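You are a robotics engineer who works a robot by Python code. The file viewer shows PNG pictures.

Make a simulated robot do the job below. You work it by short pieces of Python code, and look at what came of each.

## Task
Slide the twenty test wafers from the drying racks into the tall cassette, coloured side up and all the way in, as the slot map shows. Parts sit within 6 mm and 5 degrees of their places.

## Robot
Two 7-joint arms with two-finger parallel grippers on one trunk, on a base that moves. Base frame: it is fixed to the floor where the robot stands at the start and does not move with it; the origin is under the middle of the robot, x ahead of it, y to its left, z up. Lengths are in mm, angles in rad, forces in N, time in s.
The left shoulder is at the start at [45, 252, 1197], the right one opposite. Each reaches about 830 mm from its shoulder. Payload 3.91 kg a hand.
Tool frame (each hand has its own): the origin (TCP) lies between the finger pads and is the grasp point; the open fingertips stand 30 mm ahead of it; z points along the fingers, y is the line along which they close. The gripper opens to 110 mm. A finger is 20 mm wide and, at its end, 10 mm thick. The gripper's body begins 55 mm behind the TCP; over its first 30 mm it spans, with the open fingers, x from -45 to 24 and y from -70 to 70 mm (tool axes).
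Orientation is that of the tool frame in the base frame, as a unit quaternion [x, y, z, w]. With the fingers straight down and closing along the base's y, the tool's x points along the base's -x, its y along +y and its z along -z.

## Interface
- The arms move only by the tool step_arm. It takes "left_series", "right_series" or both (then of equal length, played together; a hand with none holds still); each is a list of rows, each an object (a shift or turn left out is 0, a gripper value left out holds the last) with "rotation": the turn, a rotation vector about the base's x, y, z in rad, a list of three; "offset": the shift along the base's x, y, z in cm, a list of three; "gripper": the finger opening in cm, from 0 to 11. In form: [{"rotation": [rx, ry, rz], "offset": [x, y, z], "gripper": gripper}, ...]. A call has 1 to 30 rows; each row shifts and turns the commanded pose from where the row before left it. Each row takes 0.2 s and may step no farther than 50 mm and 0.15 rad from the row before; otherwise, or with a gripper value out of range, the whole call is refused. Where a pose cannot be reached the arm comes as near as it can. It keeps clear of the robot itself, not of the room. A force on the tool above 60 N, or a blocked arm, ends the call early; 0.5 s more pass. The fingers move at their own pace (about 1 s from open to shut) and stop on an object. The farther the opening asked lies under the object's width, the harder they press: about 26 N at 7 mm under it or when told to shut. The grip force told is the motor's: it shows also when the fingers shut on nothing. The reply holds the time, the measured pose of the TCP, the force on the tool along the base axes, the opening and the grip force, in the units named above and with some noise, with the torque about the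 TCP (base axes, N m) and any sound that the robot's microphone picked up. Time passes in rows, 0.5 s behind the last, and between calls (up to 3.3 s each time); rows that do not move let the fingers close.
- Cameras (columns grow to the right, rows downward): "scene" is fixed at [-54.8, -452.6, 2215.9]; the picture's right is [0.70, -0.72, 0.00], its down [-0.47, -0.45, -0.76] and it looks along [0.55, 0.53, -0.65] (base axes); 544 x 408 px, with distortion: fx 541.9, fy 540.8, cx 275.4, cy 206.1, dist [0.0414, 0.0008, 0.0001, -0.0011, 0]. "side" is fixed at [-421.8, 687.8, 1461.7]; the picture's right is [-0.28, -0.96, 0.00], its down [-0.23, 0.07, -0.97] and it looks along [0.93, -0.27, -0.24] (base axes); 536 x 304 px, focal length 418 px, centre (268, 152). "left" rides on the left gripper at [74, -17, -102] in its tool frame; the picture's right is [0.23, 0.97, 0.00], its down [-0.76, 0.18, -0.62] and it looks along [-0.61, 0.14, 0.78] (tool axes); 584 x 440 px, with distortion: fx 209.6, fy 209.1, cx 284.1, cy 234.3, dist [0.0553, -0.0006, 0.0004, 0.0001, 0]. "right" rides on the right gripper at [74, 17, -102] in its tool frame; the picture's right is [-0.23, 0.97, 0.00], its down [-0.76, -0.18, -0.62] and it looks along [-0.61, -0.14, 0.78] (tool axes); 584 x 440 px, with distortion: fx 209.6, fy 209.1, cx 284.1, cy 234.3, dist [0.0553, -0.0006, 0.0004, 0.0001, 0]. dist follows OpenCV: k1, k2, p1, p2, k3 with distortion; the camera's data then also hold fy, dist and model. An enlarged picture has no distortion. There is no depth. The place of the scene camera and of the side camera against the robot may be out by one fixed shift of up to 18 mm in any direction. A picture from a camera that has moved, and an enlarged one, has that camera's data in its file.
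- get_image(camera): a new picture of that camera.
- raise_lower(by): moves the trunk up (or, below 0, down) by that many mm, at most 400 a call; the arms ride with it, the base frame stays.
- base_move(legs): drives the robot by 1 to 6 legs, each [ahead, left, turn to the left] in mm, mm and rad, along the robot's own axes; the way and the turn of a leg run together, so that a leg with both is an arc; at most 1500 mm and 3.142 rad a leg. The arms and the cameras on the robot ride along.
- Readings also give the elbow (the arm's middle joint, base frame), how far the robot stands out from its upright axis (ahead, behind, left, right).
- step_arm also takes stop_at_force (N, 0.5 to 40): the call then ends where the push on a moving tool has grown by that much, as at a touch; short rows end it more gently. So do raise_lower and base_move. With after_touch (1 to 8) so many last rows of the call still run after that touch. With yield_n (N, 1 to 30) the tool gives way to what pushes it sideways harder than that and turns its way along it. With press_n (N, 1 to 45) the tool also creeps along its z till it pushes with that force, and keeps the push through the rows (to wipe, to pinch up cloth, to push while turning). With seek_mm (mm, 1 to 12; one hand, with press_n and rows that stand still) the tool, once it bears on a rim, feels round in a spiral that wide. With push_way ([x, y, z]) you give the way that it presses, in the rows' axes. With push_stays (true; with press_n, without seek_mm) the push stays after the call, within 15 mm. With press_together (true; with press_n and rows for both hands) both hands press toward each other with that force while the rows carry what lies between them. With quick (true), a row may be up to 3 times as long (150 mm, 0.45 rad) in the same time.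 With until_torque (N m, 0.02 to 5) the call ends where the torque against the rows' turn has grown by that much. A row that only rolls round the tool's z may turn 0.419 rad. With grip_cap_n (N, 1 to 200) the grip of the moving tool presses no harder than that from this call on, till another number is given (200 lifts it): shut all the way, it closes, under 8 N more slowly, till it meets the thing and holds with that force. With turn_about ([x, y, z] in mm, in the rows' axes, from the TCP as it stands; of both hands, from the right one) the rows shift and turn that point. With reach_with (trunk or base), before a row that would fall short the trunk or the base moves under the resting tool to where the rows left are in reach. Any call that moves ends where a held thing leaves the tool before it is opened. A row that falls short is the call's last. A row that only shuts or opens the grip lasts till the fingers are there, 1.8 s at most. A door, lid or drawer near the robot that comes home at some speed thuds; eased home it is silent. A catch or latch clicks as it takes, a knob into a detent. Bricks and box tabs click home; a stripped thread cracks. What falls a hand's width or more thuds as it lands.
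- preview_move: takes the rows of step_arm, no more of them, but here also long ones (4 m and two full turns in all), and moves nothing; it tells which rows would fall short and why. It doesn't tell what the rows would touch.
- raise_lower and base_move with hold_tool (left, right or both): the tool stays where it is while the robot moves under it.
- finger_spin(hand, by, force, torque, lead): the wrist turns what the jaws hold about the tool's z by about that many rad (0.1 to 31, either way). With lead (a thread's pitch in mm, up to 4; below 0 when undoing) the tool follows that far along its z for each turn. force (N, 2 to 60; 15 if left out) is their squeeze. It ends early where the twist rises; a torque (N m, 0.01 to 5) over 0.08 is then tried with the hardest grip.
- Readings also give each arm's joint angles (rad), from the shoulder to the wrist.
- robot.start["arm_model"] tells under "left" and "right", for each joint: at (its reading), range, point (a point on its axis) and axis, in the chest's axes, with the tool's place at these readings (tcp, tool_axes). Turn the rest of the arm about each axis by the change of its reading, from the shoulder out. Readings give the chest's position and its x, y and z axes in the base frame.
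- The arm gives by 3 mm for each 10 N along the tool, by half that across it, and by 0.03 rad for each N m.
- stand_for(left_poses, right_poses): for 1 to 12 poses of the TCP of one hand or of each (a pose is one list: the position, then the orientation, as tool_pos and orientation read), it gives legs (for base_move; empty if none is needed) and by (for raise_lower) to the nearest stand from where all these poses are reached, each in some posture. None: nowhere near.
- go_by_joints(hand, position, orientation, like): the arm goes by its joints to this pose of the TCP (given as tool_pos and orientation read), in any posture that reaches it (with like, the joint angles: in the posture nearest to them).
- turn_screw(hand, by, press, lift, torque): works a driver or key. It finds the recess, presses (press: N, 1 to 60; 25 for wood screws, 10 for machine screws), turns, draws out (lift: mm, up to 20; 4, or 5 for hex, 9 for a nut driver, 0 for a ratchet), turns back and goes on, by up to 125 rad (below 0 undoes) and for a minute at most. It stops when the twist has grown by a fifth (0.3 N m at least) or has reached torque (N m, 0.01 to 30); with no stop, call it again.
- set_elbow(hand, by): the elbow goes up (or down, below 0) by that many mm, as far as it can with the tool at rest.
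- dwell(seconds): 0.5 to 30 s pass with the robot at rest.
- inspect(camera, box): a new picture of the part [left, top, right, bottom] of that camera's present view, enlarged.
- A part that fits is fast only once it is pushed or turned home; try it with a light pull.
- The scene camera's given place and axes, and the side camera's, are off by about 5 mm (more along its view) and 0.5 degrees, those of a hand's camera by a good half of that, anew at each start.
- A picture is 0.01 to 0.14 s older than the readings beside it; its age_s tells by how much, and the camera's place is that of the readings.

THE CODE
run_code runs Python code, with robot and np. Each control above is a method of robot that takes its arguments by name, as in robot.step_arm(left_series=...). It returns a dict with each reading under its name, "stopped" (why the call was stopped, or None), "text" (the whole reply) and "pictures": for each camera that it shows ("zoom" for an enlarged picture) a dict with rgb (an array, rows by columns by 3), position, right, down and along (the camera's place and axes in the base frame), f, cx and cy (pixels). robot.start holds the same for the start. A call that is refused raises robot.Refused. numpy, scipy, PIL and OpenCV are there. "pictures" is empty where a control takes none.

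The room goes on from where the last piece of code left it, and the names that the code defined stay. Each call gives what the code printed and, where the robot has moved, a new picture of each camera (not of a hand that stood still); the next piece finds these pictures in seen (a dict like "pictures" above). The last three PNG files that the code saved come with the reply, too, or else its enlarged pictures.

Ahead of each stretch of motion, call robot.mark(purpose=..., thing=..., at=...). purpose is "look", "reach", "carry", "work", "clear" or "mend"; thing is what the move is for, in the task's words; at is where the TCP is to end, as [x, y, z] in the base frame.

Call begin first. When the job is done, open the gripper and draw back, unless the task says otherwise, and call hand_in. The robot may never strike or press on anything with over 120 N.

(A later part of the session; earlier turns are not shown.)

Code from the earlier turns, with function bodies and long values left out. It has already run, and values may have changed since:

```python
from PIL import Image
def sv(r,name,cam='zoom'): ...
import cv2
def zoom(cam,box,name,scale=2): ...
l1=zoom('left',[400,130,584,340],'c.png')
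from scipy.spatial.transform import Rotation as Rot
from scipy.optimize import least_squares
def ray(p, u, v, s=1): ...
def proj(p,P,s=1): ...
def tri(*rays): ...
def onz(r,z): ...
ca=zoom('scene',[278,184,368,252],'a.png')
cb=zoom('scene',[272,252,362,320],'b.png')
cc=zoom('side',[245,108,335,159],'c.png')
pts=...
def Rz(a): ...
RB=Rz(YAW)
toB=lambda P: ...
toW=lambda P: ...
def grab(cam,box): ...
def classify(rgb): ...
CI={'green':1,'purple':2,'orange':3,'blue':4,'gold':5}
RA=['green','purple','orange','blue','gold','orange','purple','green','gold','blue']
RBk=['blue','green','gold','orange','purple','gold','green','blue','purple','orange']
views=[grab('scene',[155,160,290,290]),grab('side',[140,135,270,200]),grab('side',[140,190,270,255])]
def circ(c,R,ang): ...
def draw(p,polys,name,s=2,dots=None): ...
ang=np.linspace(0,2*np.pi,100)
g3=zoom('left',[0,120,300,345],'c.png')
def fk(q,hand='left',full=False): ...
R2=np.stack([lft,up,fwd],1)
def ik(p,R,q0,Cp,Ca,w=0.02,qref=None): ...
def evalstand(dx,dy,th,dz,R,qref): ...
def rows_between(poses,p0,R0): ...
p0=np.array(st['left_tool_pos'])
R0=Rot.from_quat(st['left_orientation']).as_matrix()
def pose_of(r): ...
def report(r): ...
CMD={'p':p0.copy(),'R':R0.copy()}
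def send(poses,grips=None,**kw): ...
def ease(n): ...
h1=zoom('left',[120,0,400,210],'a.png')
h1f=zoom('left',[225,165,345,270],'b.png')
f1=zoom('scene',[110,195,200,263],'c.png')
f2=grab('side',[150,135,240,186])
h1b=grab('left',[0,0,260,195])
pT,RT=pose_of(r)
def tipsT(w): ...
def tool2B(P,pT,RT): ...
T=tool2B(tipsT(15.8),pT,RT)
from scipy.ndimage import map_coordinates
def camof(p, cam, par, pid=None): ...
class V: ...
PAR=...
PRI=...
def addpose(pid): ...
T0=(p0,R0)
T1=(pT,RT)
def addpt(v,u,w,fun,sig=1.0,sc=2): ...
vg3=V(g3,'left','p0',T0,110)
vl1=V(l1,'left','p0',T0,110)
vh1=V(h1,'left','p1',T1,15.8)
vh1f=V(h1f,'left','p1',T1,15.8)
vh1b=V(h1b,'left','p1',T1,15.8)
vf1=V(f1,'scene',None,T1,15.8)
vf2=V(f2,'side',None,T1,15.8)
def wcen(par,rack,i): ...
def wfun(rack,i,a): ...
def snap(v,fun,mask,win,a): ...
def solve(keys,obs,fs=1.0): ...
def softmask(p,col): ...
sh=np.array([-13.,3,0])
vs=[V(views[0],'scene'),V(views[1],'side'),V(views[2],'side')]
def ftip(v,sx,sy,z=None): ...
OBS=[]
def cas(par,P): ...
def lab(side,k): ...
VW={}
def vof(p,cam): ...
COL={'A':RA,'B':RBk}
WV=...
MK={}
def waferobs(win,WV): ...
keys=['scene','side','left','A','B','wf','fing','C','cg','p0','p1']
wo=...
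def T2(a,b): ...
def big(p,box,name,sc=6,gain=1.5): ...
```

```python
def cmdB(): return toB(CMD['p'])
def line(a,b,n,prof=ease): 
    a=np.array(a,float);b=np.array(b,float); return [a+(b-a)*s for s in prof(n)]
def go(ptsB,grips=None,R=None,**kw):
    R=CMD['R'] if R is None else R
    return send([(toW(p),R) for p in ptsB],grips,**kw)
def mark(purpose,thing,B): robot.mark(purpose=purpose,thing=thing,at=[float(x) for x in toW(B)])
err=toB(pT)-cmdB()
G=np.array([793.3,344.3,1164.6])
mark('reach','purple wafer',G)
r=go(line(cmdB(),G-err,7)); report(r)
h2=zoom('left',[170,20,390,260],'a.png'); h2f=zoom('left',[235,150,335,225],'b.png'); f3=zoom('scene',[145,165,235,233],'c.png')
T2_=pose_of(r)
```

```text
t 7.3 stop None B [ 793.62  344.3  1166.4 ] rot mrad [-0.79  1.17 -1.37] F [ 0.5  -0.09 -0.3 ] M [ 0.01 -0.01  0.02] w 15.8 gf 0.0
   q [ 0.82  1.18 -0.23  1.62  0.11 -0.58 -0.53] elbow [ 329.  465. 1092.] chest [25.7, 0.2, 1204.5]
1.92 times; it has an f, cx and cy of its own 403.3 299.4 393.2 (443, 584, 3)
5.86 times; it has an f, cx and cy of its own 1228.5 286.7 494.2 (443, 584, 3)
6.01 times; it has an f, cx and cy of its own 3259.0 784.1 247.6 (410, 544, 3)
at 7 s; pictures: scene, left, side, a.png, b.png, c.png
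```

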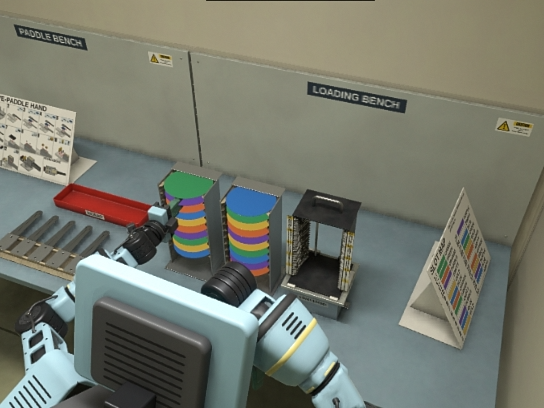

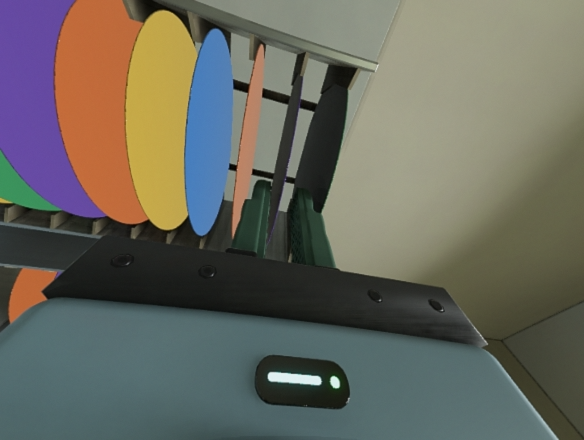

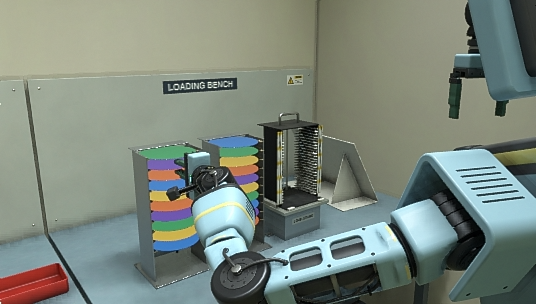

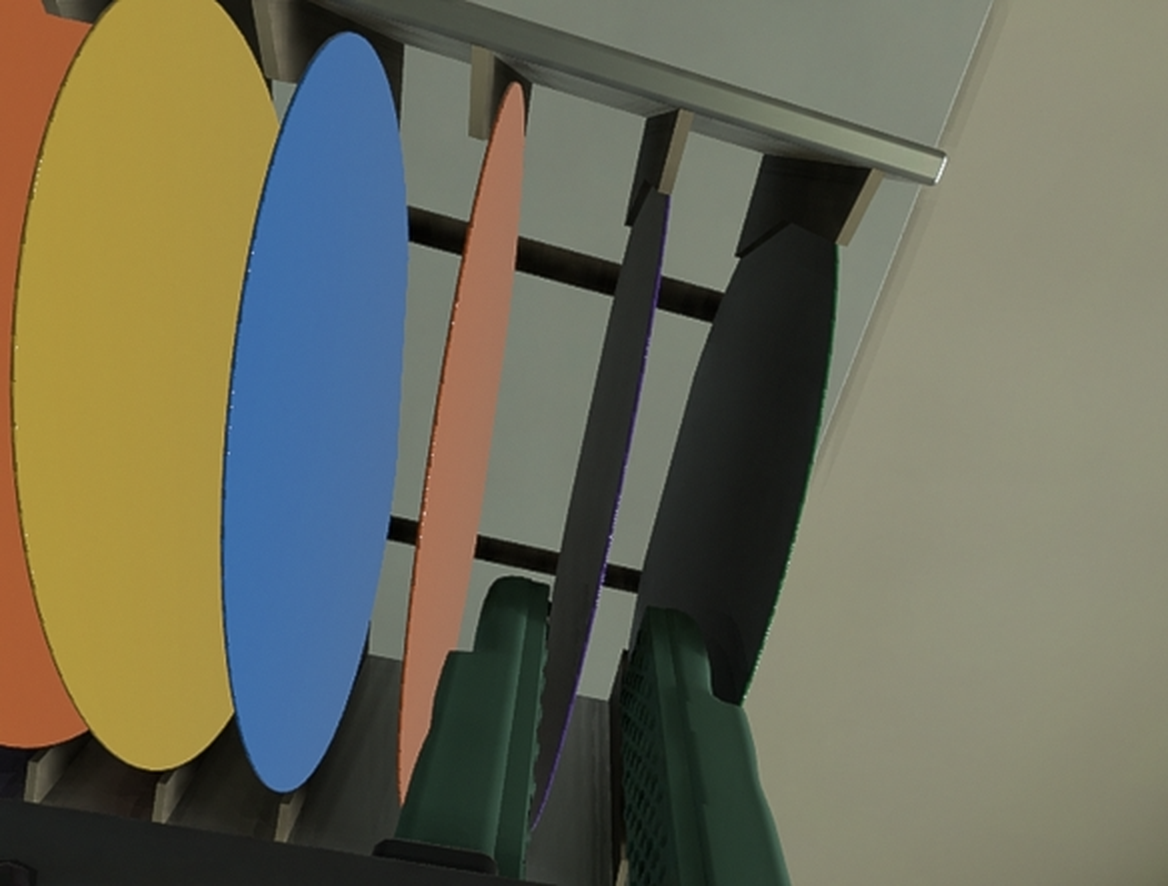

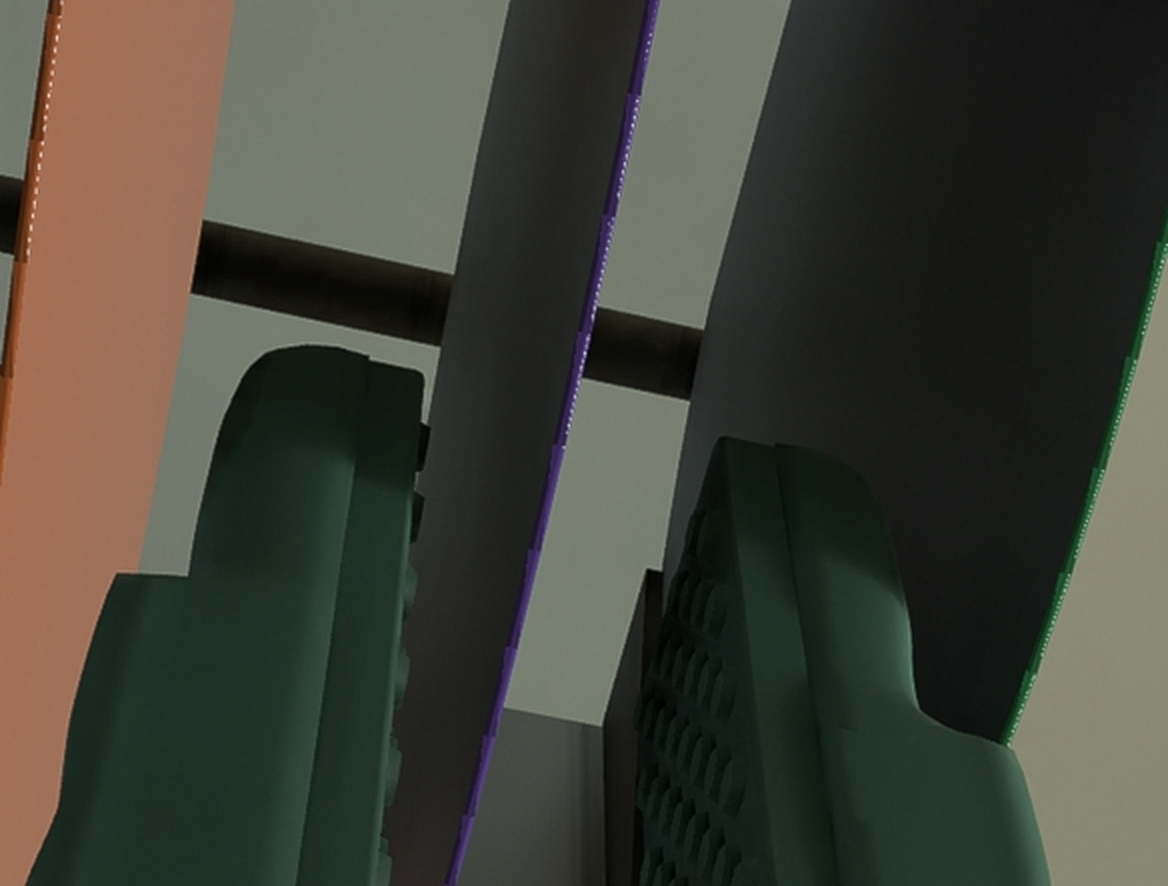

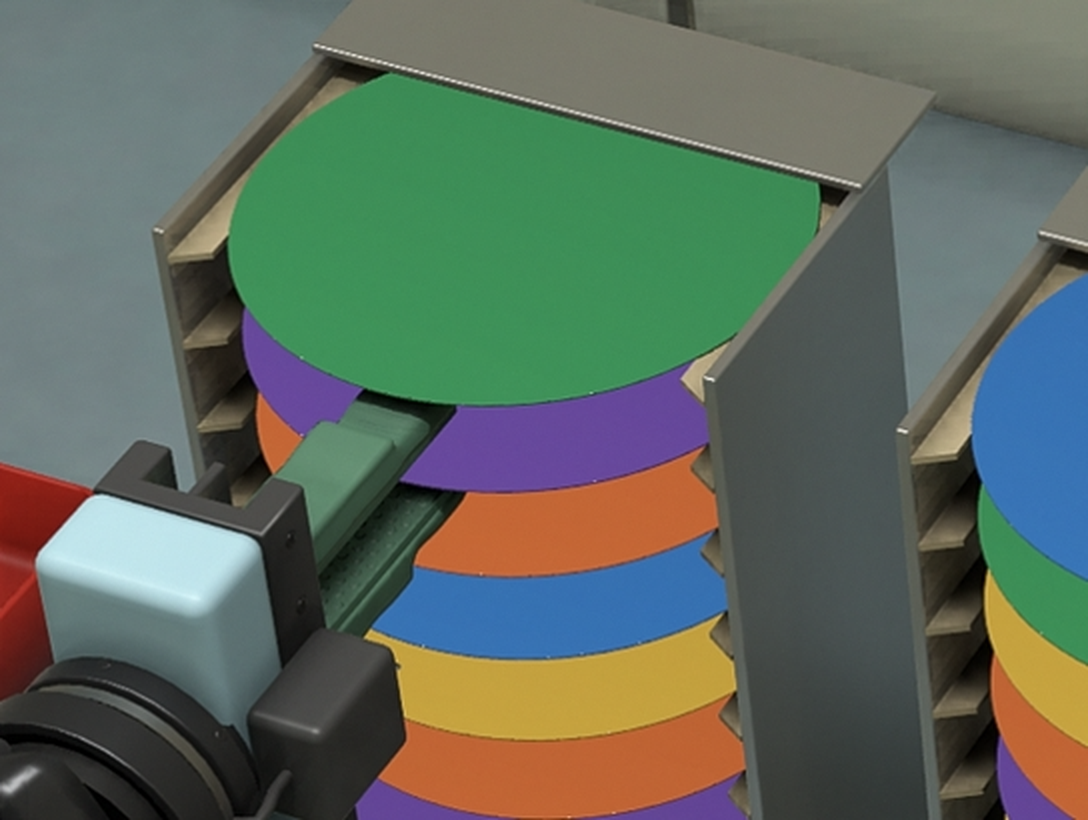

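```python
addpose('p2')
vh2=V(h2,'left','p2',T2_,15.8); vh2f=V(h2f,'left','p2',T2_,15.8)
h2b=grab('left',[0,0,300,228]); vh2b=V(h2b,'left','p2',T2_,15.8)
mark('reach','purple wafer',toB(r['left_tool_pos']))
r=go([cmdB()-[0,0,0.8]]*1+[cmdB()-[0,0,0.8]],[None,0]); report(r); print(r['text'][-200:])
h3=zoom('left',[170,20,390,260],'a.png'); h3f=zoom('left',[235,150,335,225],'b.png')
T3_=pose_of(r)
```

```text
t 7.9 stop None B [ 792.65  346.19 1164.9 ] rot mrad [-0.79  1.17 -1.37] F [ 0.2  -0.84  0.4 ] M [0.01 0.04 0.02] w 0.3 gf 24.9
   q [ 0.81  1.18 -0.22  1.62  0.1  -0.58 -0.53] elbow [ 327.  466. 1094.] chest [25.4, 0.2, 1204.5]
 60.0]
robot x, y, heading: [-6.1, 1.9, 0.001]
stands out: [638.0, 280.0, 667.0, 333.0]
chest position: [25.4, 0.2, 1204.5]
chest axes: [[0.9408, 0.0, -0.3391], [0.0, 1.0, 0.0], [0.3391, 0.0, 0.9408]]
1.92 times; it has an f, cx and cy of its own 403.3 299.4 393.2 (443, 584, 3)
5.86 times; it has an f, cx and cy of its own 1228.5 286.7 494.2 (443, 584, 3)
at 8 s; pictures: scene, left, side, a.png, b.png
```

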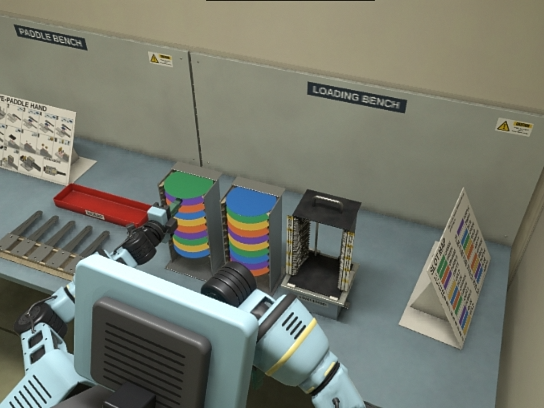

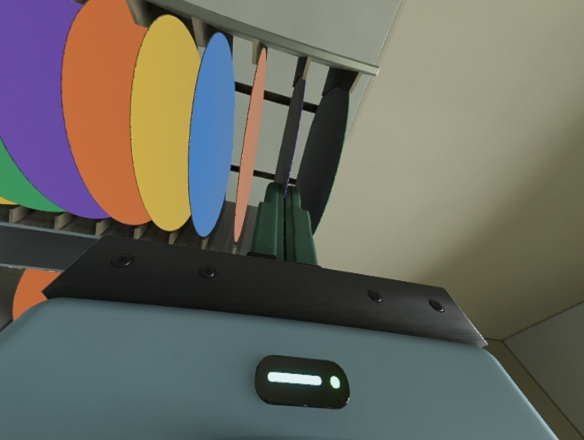

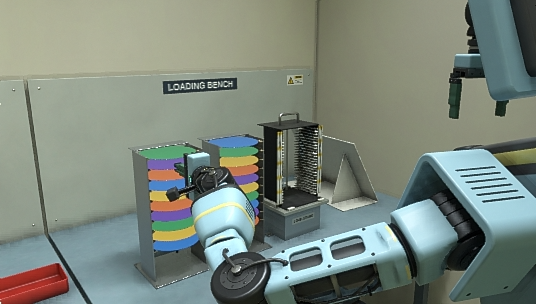

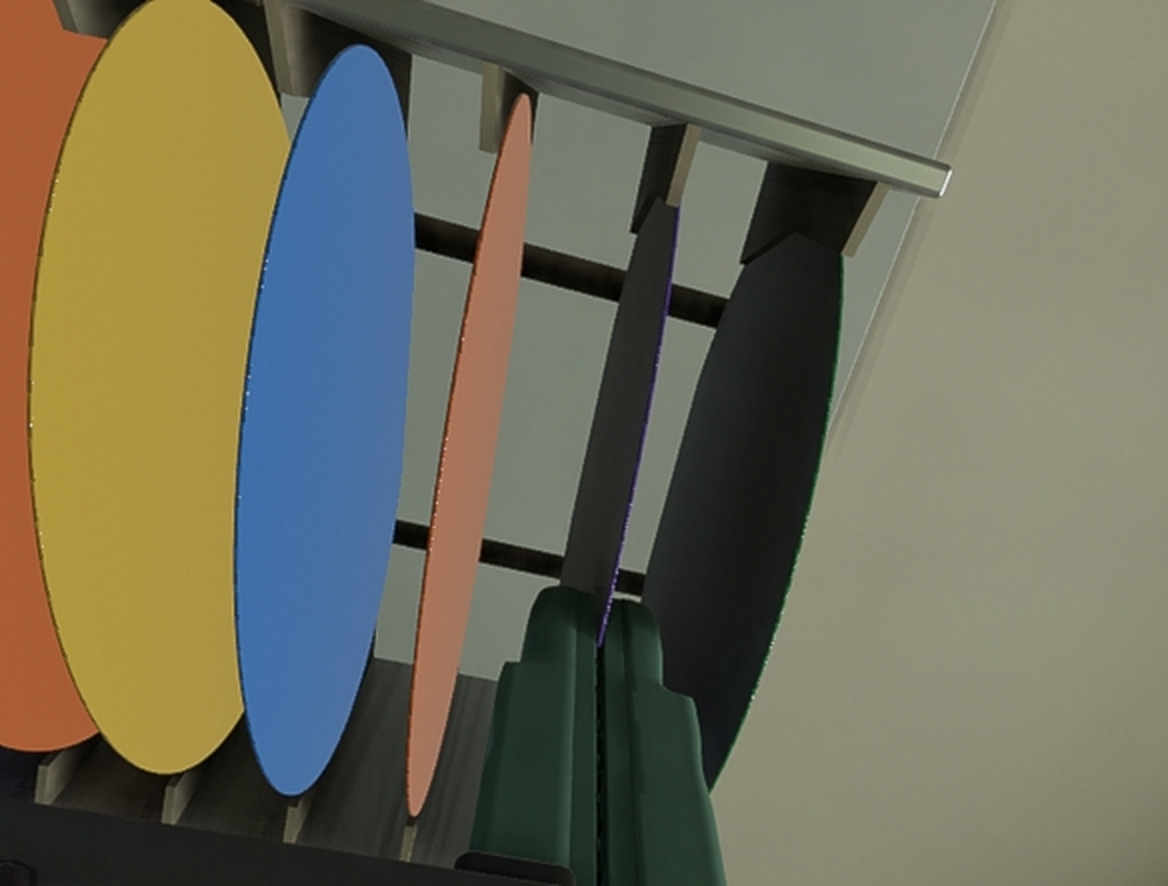

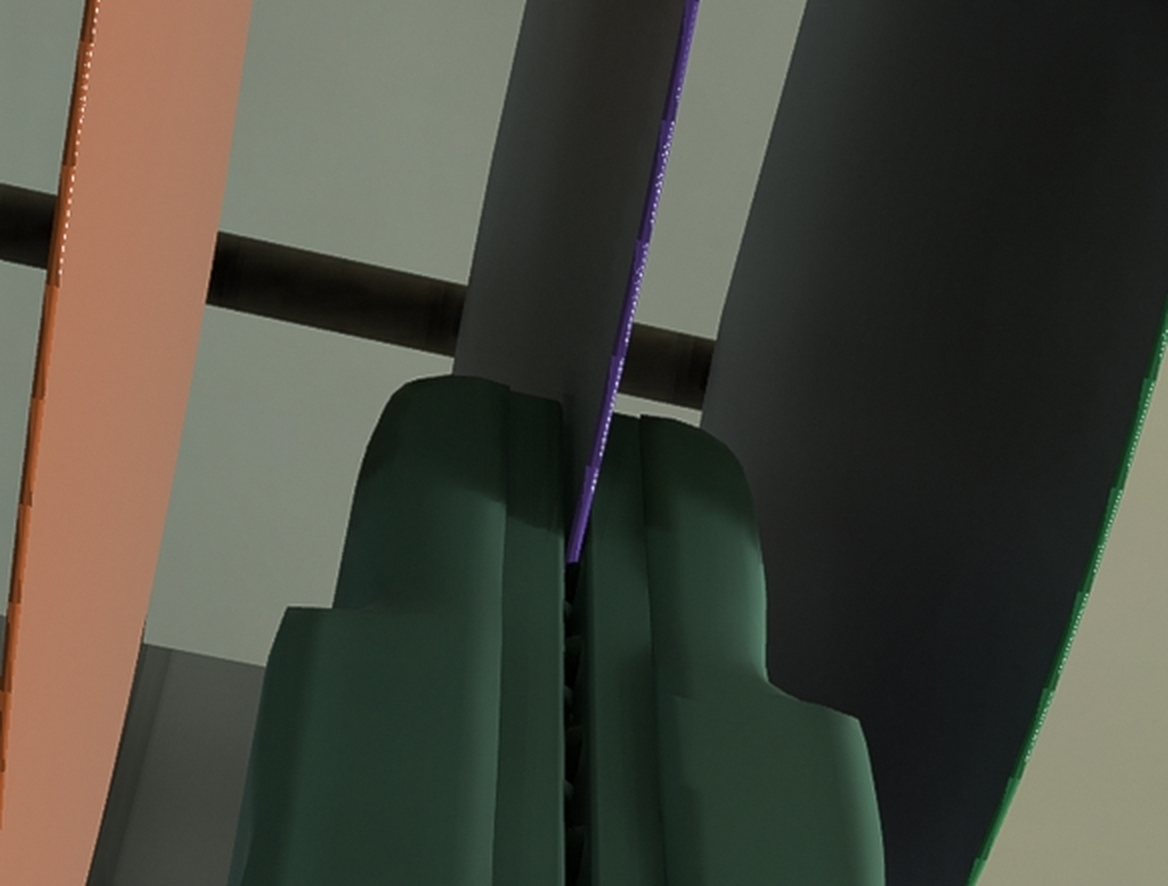

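```python
addpose('p3')
vh3=V(h3,'left','p3',T3_,0.3); vh3f=V(h3f,'left','p3',T3_,0.3)
h3b=grab('left',[0,0,300,228]); vh3b=V(h3b,'left','p3',T3_,0.3)
def classify(rgb):
    hsv=cv2.cvtColor(cv2.GaussianBlur(rgb,(3,3),0.6),cv2.COLOR_RGB2HSV).astype(int)
    H=hsv[...,0]*2;S=hsv[...,1];Vv=hsv[...,2]
    L=np.zeros(H.shape,int)
    ok=(S>90)&(Vv>70)
    L[ok&(H>115)&(H<165)&(Vv>85)]=1
    L[(S>80)&(Vv>70)&(H>245)&(H<285)]=2
    L[(S>70)&(Vv>110)&(H>8)&(H<28)]=3
    L[(S>90)&(Vv>125)&(H>200)&(H<230)]=4
    L[(S>115)&(Vv>110)&(H>38)&(H<56)]=5
    return L
for k in list(MK):
    if k[0] in (id(vh1),id(vh1b)): del MK[k]
WV=[(vs[0],'AB',range(10)),(vs[1],'AB',range(5)),(vs[2],'AB',range(4,10)),(vh1,'A',range(2,8)),(vh1b,'A',range(3,10)),(vl1,'A',range(5,10)),(vg3,'B',range(7,10)),(vh2,'A',range(2,5)),(vh2b,'A',range(3,8)),(vh3,'A',range(2,5)),(vh3b,'A',range(3,8))]
vh2f_=vh2f
addpt(vh2f,422,370,ftip(vh2f,1,-1));addpt(vh2f,722,437,ftip(vh2f,1,1));addpt(vh3f,562,402,ftip(vh3f,1,-1))
keys=['scene','side','left','A','B','wf','fing','C','cg','p0','p1','p2','p3']
for win in (5,3,2):
    wo=waferobs(win,WV); s=solve(keys,OBS+wo,fs=win/3)
    print(win,sum(len(o[1]) for o in wo),s.cost)
for k in keys: print(k,PAR[k])
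for v,uv,fun,n,sig in OBS[:12]+OBS[-3:]: print((v.pr(fun(PAR))-uv).round(1),end=' ')
vh3.draw([circ(wcen(PAR,'A',i),75,ang) for i in range(5)],'a.png',marks=np.concatenate([o[1] for o in wo if o[0] is vh3]))
vh2f.draw([circ(wcen(PAR,'A',i),75,np.linspace(0,6.3,300)) for i in range(3)],'b.png')
```

```text
5 2630 643.7879371368258
3 2598 415.3639287966447
2 2568 323.96172103050117
scene [  0.58  10.98 -15.52   3.68  -2.77  -3.99]
side [  7.44  12.07 -14.52   9.46  -5.64   3.48]
left [ 0.71  0.24  1.51 -9.09  2.1   2.45]
A [ 881.08  345.04 1192.06]
B [ 882.6   134.16 1191.93]
wf [75.01 28.  ]
fing [ 9.62  1.02 29.73 32.64]
C [835.51 -96.78 979.22]
cg [ 9.52 88.78  5.89]
p0 [ 0.01  0.05  0.    0.71 -0.39  1.57]
p1 [-0.    0.11  0.27  0.07 -0.86  1.31]
p2 [ 0.2  -0.05 -0.17 -0.04  0.48  0.25]
p3 [-0.1  -0.2   0.03  1.97  0.65 -2.01]
[[ 2.  -4.1]] [[1.1 0.3]] [[ 6.6 -2. ]] [[5.1 0.2]] [[-2.5  2. ]] [[-0.2  2. ]] [[0.9 1.1]] [[ 2.6 -2.5]] [[ 2.1 -3.4]] [[ 0.1 -1.7]] [[-0.5 -1.5]] [[ 2.5 -1.5]] [[ 1. -0.]] [[-2.3 -2.3]] [[-2.7  1.1]]
at 8 s; pictures: a.png, b.png
```

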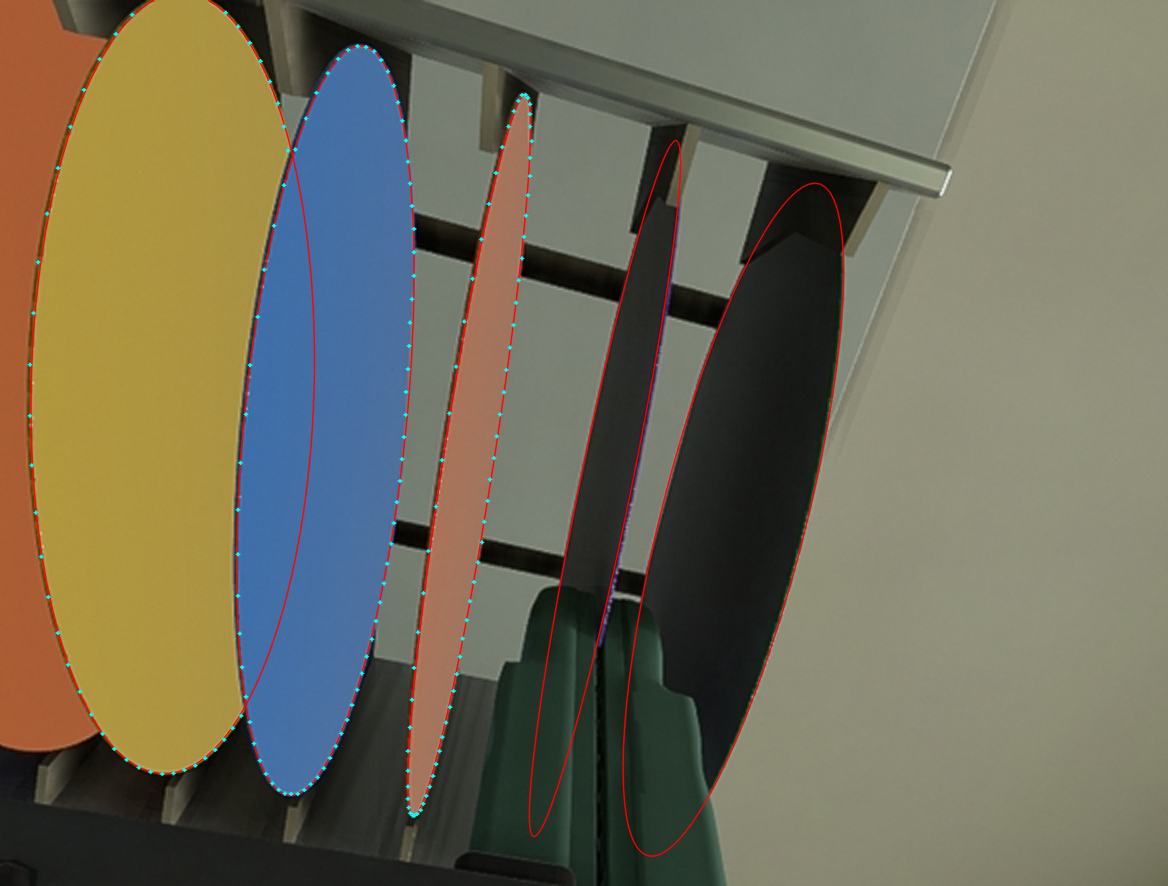

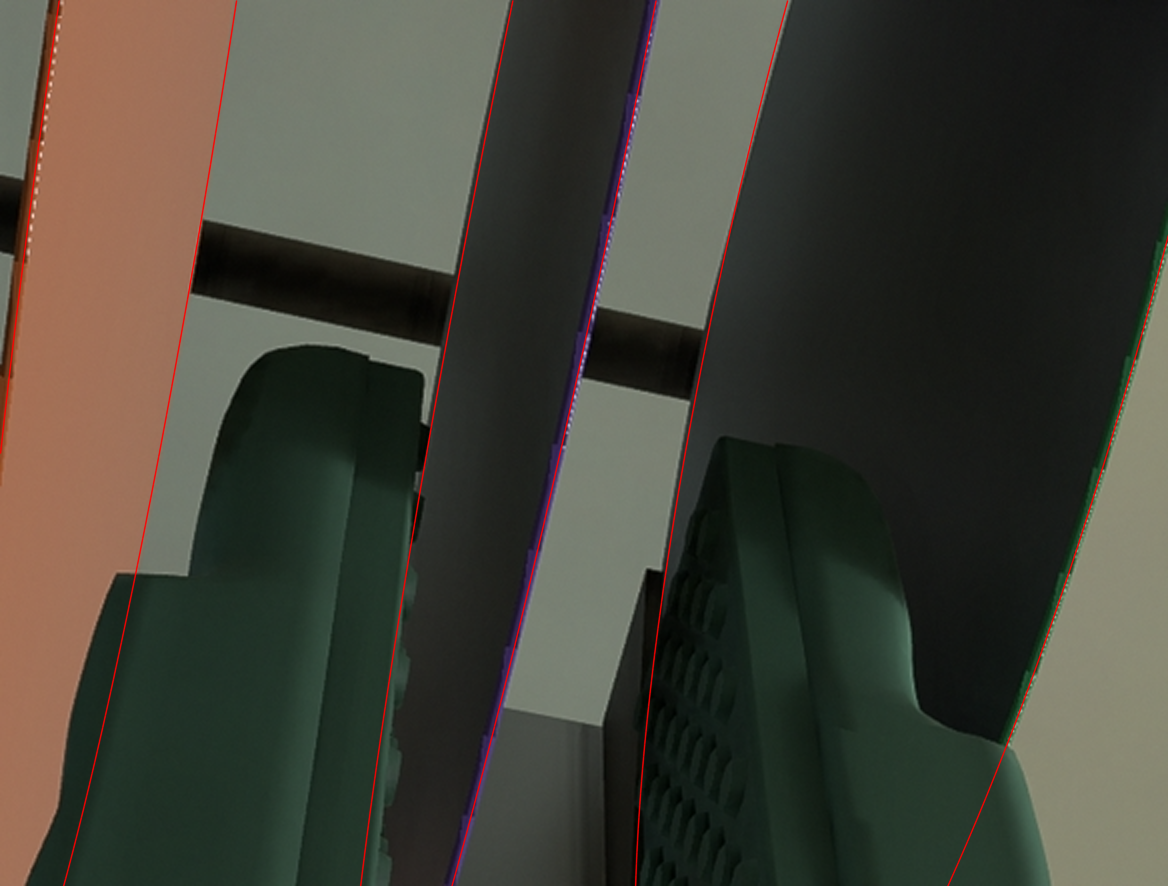

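```python
def sstep(t): t=np.clip(t,0,1); return t*t*(3-2*t)
def bez(a,b,c,n=30):
    t=np.linspace(0,1,n)[:,None]; return (1-t)**2*np.array(a,float)+2*t*(1-t)*np.array(b,float)+t*t*np.array(c,float)
def seg(a,b,n=30): return np.linspace(np.array(a,float),np.array(b,float),n)
def arclen(P): return np.r_[0,np.cumsum(np.linalg.norm(np.diff(P,axis=0),axis=1))]
def timed(P,vmax,acc=9.,v0=0,v1=0):
    # vmax in mm per row (array or number), acc in mm per row^2
    s=arclen(P); keep=np.r_[True,np.diff(s)>1e-6]; vm=(np.ones(len(s))*vmax)[keep];P=P[keep];s=s[keep]
    S=np.linspace(0,s[-1],600); v=np.interp(S,s,vm); ds=S[1]
    v[0]=v0;v[-1]=v1
    for i in range(1,len(S)): v[i]=min(v[i],np.sqrt(v[i-1]**2+2*acc*ds))
    for i in range(len(S)-2,-1,-1): v[i]=min(v[i],np.sqrt(v[i+1]**2+2*acc*ds))
    t=np.r_[0,np.cumsum(2*ds/(v[1:]+v[:-1]))]; n=int(np.ceil(t[-1]))
    sk=np.interp(np.arange(1,n+1)*t[-1]/n,t,S)
    return np.stack([np.interp(sk,s,P[:,k]) for k in range(3)],1)
OFF=88.5;XT=632.
def carry_path(a,b,lift):
    a=np.array(a,float);b=np.array(b,float)
    x1=a[0]-78
    P=np.concatenate([seg(a[:2],[x1,a[1]]),bez([x1,a[1]],[XT,a[1]],[XT,a[1]-75]),seg([XT,a[1]-75],[XT,b[1]+60]),bez([XT,b[1]+60],[XT,b[1]+20],b[:2])])
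    s=arclen(P); c=P+[OFF,0]
    clr=np.min([np.linalg.norm(c-PAR[k][:2],axis=1)-150 for k in 'AB'],axis=0)
    s0=s[np.argmax(clr>4)]
    z=a[2]+lift*sstep(s/12)+(b[2]-a[2]-lift)*sstep((s-s0)/(s[-1]-s0-3))
    vm=np.interp(s,[0,70,130],[22,24,42])
    return np.c_[P,z],vm,clr[s>=s0].min()
tgt=np.array([640,-96.8,1207.7]); err=np.array([1.4,0,0.7])
P,vm,cl=carry_path(cmdB(),tgt-err,2.0); W=timed(P,vm); print(len(W),cl); print(W.round(1))
print(robot.preview_move(left_series=rows_between([(toW(p),R2) for p in W],CMD['p'],CMD['R']))['text'])
```

```text
20 4.232796763073594
[[ 787.5  345.3 1164.7]
 [ 775.3  345.3 1166.1]
 [ 755.2  345.3 1166.1]
 [ 732.9  345.3 1166.1]
 [ 709.1  345.2 1166.1]
 [ 679.   340.9 1166.1]
 [ 647.1  320.8 1166.1]
 [ 632.8  283.9 1166.8]
 [ 632.   243.9 1169.4]
 [ 632.   204.  1173.5]
 [ 632.   164.1 1178.6]
 [ 632.   124.4 1184.4]
 [ 632.    84.7 1190.3]
 [ 632.    45.  1196. ]
 [ 632.     5.1 1200.9]
 [ 632.   -31.7 1204.4]
 [ 632.7  -60.4 1206.2]
 [ 634.9  -80.8 1206.9]
 [ 637.4  -92.9 1207. ]
 [ 638.6  -96.8 1207. ]]
every row is in reach
at 8 s; pictures: scene, side
```

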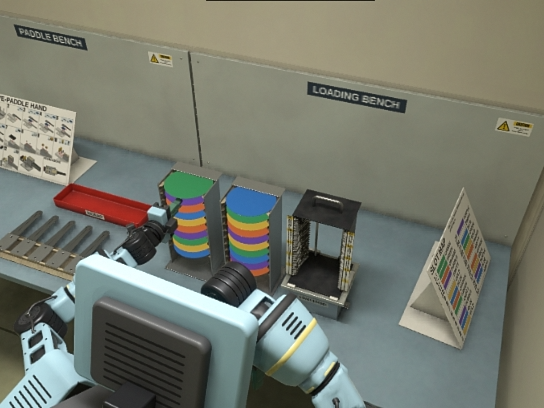

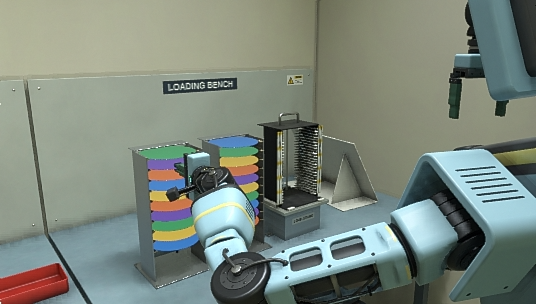

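```python
mark('carry','purple wafer',[798,-96.8,1207.7])
r=go(W); report(r); T4_=pose_of(r)
h4=zoom('left',[130,20,390,260],'a.png'); h4a=zoom('left',[255,35,355,110],'b.png'); h4b=zoom('left',[225,130,325,205],'c.png')
```

```text
t 12.5 stop None B [ 638.2   -98.12 1207.  ] rot mrad [ 0.38  1.96 -0.2 ] F [ 0.13 -0.48 -1.1 ] M [ 0.    0.01 -0.01] w 0.3 gf 25.6
   q [ 1.35  0.23 -0.83  1.81 -0.52 -1.58 -0.64] elbow [ 422.  157. 1037.] chest [27.4, -0.7, 1204.1]
1.92 times; it has an f, cx and cy of its own 403.4 335.7 393.2 (443, 584, 3)
5.97 times; it has an f, cx and cy of its own 1251.7 170.3 1155.9 (443, 584, 3)
5.86 times; it has an f, cx and cy of its own 1228.5 344.7 609.7 (443, 584, 3)
at 13 s; pictures: scene, left, side, a.png, b.png, c.png
```

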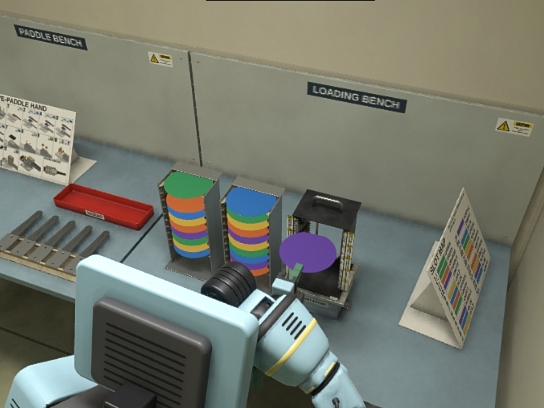

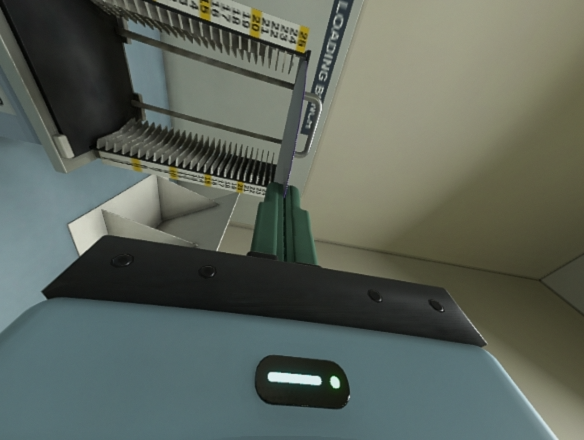

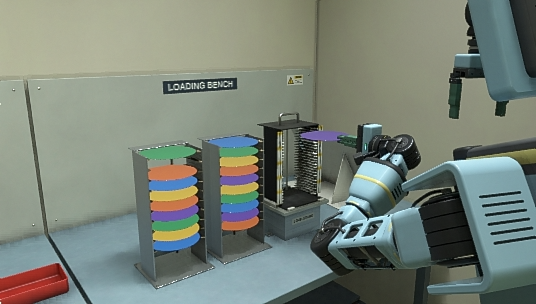

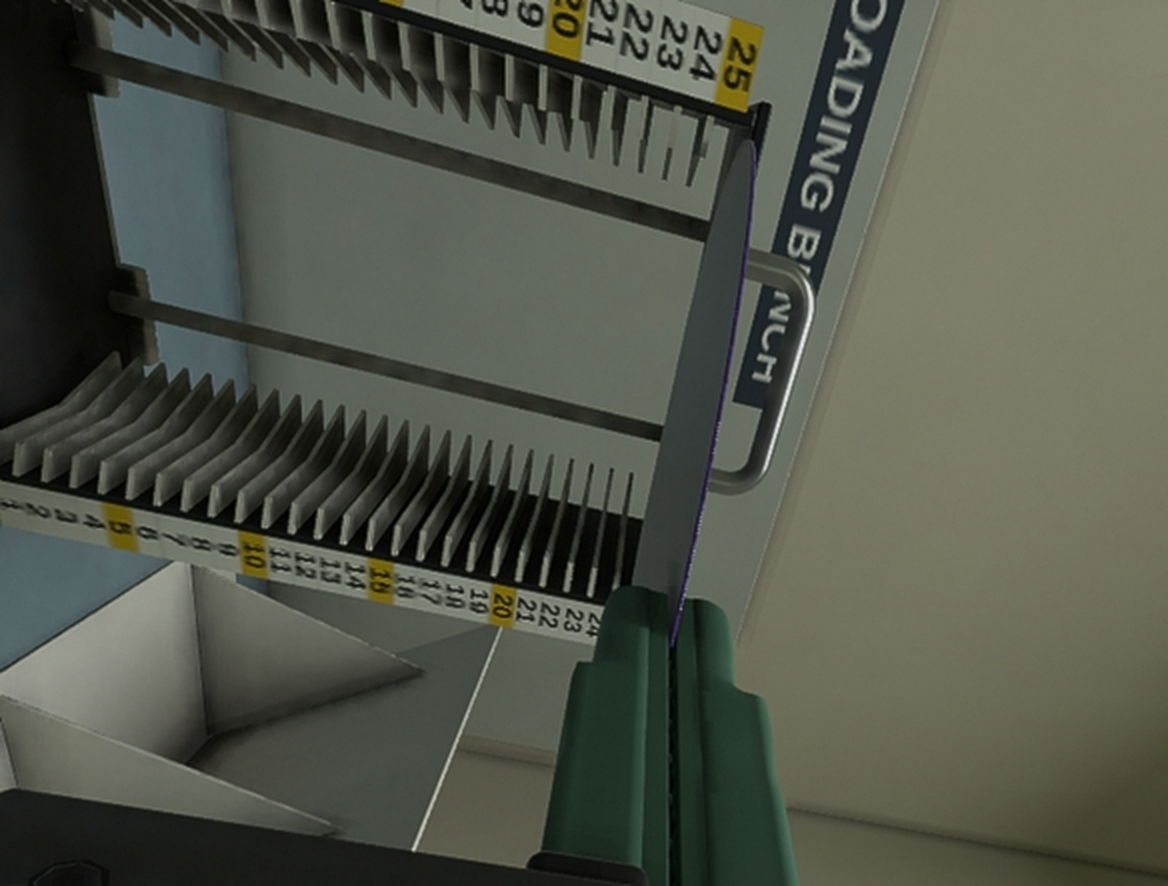

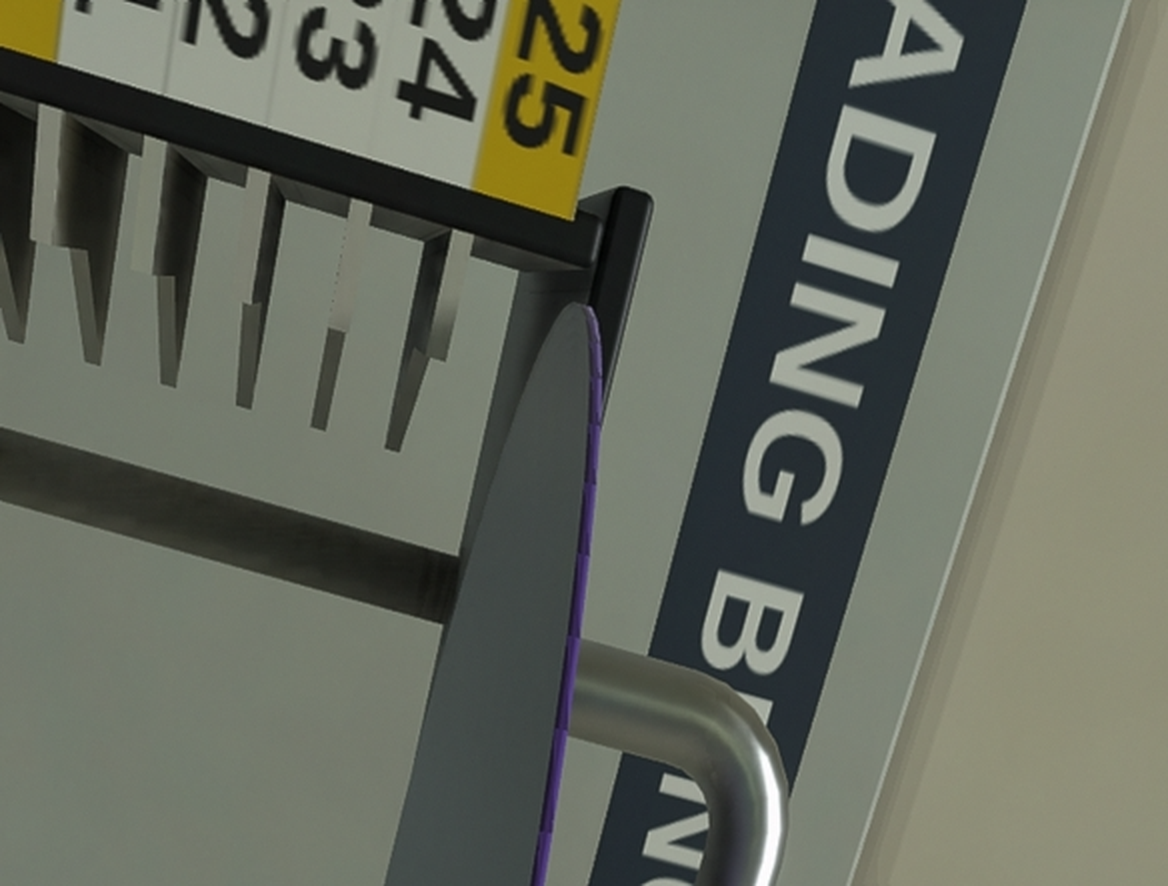

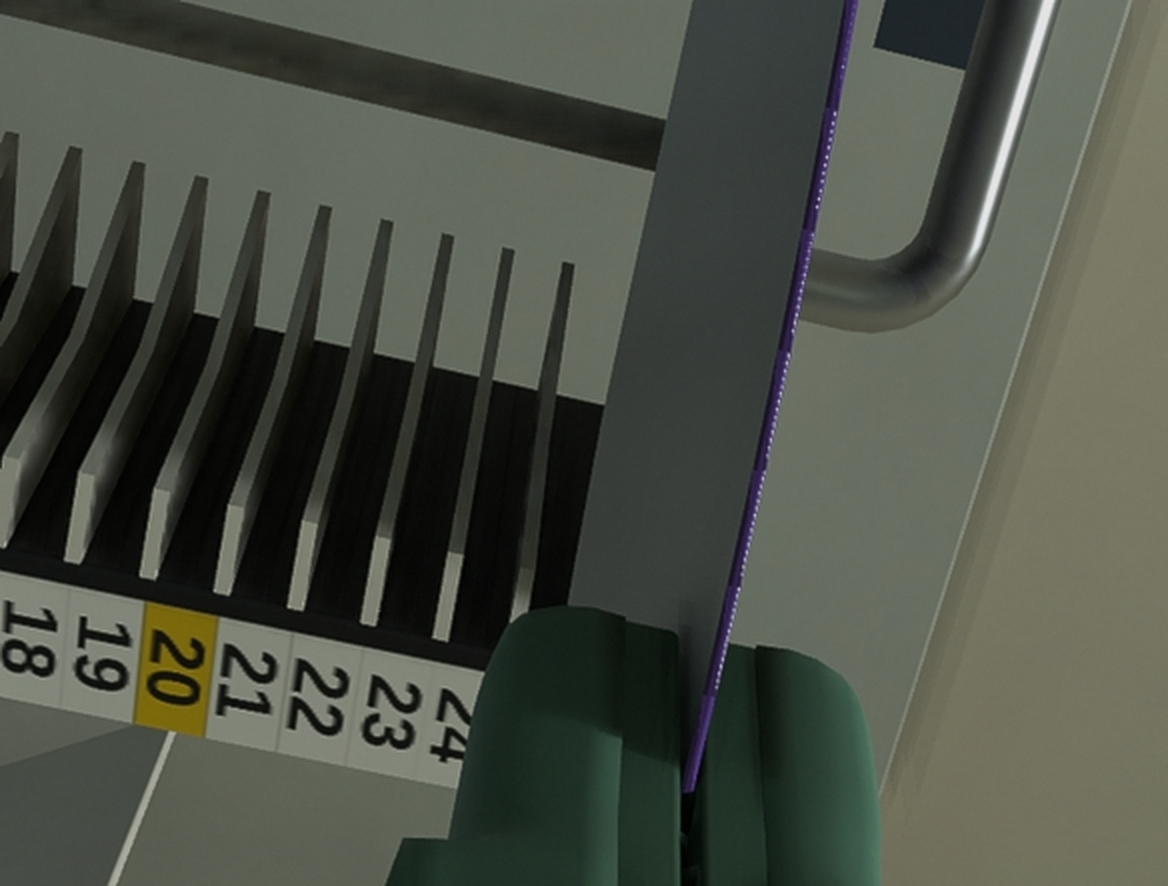

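```python
addpose('p4')
vh4=V(h4,'left','p4',T4_,.3);vh4a=V(h4a,'left','p4',T4_,.3);vh4b=V(h4b,'left','p4',T4_,.3)
h4c=zoom('left',[50,110,190,215],'a.png');vh4c=V(h4c,'left','p4',T4_,.3)
f4=zoom('scene',[268,215,358,283],'b.png');f5=zoom('side',[275,110,365,161],'c.png');vf4=V(f4,'scene');vf5=V(f5,'side')
# shelf geometry: ztop, thick, wall X,Y, inner X,Y, rear X,Y
PAR['sg']=np.array([-3.7,2.0,0.5,77,8,66,100,55.])
def shelf(side,k,which,top):
    def f(par):
        g=par['sg'];i={'w':2,'i':4,'r':6}[which]
        return cas(par,[g[i],side*g[i+1],(k-1)*par['cg'][0]+g[0]-(0 if top else g[1])])
    return f
Ld={25:((474,236),(452,231),(446,361),(426,356),(400,451),(385,448)),24:((371,206),(349,200),(346,333),(327,328),(325,431),(311,427)),23:((271,177),(248,171),(262,306),(242,302),(251,409),(236,405)),22:((167,145),(143,138),(156,275),(133,270),(177,387),(161,383)),21:((62,112),(37,105),(55,247),(31,241),(102,366),(85,362))}
Rd={24:((448,641),(434,638),(464,555),(449,552),(514,250),(502,248)),23:((376,626),(361,623),(391,540),(376,537),(453,236),(441,233)),22:((303,610),(288,607),(318,524),(303,521),(392,222),(380,220)),21:((229,594),(214,591),(244,508),(229,505),(331,207),(319,205)),20:((155,579),(140,576),(170,492),(155,489),(270,192),(258,190)),19:((81,563),(65,560),(96,476),(80,473),(208,178),(196,176))}
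n0=len(OBS)
for v,side,D in ((vh4a,1,Ld),(vh4b,-1,Rd)):
    for k,c in D.items():
        for j,uv in enumerate(c): addpt(v,*uv,shelf(side,k,'wwiirr'[j],j%2==0),1.0)
vcc=vof(cc,'side');vca=vof(ca,'scene')
for uv,k,wh in (((868.3,311.7),23,'w'),((827.7,312.3),23,'i'),((590.7,271.3),23,'r'),((866,410.7),20,'w'),((825,412.3),20,'i'),((588.7,367.3),20,'r')): addpt(vcc,*uv,shelf(-1,k,wh,True),0.7)
for uv,k,wh in (((245.3,429),25,'i'),((195.3,434.7),25,'w'),((191.3,583.3),20,'w'),((238.3,577.3),20,'i')): addpt(vca,*uv,shelf(1,k,wh,False),0.7)
addpt(vh4b,176,670,lab(-1,20),1.0)
keys=['scene','side','left','A','B','wf','fing','C','cg','sg','p0','p1','p2','p3','p4']
s=solve(keys,OBS+wo,fs=.7);print(s.cost)
for k in keys: print(k,PAR[k])
print(np.array([(v.pr(fun(PAR))-uv)[0] for v,uv,fun,n,sig in OBS[n0:]]).round(1).tolist())
```

```text
4.30 times; it has an f, cx and cy of its own 901.7 963.6 521.5 (443, 584, 3)
6.01 times; it has an f, cx and cy of its own 3259.0 45.9 -53.6 (410, 544, 3)
5.96 times; it has an f, cx and cy of its own 2487.1 -41.7 250.3 (304, 536, 3)
390.1212432953927
scene [ -7.22   8.29 -12.14   1.63   1.27  -1.8 ]
side [  6.08  10.98 -13.93   8.37  -4.54   3.63]
left [ 0.64  0.52  1.58 -8.02  2.35  3.2 ]
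A [ 880.99  345.05 1192.04]
B [ 881.75  134.77 1192.01]
wf [75.   27.99]
fing [ 9.56  1.   29.57 32.46]
C [833.76 -95.42 979.63]
cg [ 9.51 88.53  2.06]
sg [-3.58  2.01 -0.16 76.41  6.12 67.06 94.24 55.99]
p0 [ 0.01  0.06  0.01  1.02 -0.57  1.72]
p1 [ 0.02  0.1   0.27 -0.3  -0.59  1.18]
p2 [ 0.19 -0.03 -0.17 -0.35  0.74  0.33]
p3 [-0.11 -0.19  0.03  1.67  0.92 -1.94]
p4 [-0.01 -0.07 -0.02  1.31 -0.38 -0.37]
[[0.5, 1.1], [0.8, 0.4], [0.4, 0.9], [0.2, 0.3], [0.1, 0.6], [-0.2, -0.1], [1.4, 0.7], [1.6, 0.5], [1.9, 0.5], [1.2, -0.0], [0.7, -0.1], [-0.2, -0.3], [0.2, -0.3], [0.8, -0.6], [-5.0, -0.5], [-5.4, -1.6], [0.5, 0.1], [0.1, -0.1], [0.4, -0.1], [1.3, 0.1], [-1.6, 0.4], [-0.6, -0.3], [-0.1, 0.3], [-0.1, -0.0], [0.4, 0.5], [1.7, 0.6], [-1.2, -0.5], [0.2, -0.6], [-0.5, -0.2], [-0.0, -0.5], [-0.0, 0.1], [-0.6, 0.0], [-0.3, 0.0], [-0.4, -0.1], [0.4, 0.2], [0.1, -0.3], [-0.1, 0.0], [-0.3, -0.1], [0.0, -0.3], [-0.1, -0.5], [0.7, 0.1], [0.3, 0.1], [-0.0, 0.3], [-0.2, 0.2], [0.1, -0.2], [-0.2, -0.3], [0.8, -0.1], [0.4, -0.6], [0.3, 0.6], [-0.0, 0.5], [0.3, -0.1], [-0.0, -0.3], [0.7, 0.2], [0.2, -0.3], [0.2, 0.3], [-0.1, 0.1], [0.2, -0.1], [-0.2, -0.3], [0.3, 0.5], [-0.3, -0.0], [-0.1, 0.4], [-0.0, 0.3], [-0.2, -0.2], [-0.2, -0.4], [0.2, 0.2], [-0.4, -0.4], [-0.6, 0.3], [-0.1, 0.3], [-0.1, 0.8], [-0.6, 0.3], [0.2, -0.1], [0.4, 0.4], [-1.5, -0.6], [0.0, -0.2], [-0.4, -0.2], [-0.9, -0.4], [-0.8, -0.5]]
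at 13 s; pictures: a.png, b.png, c.png
```

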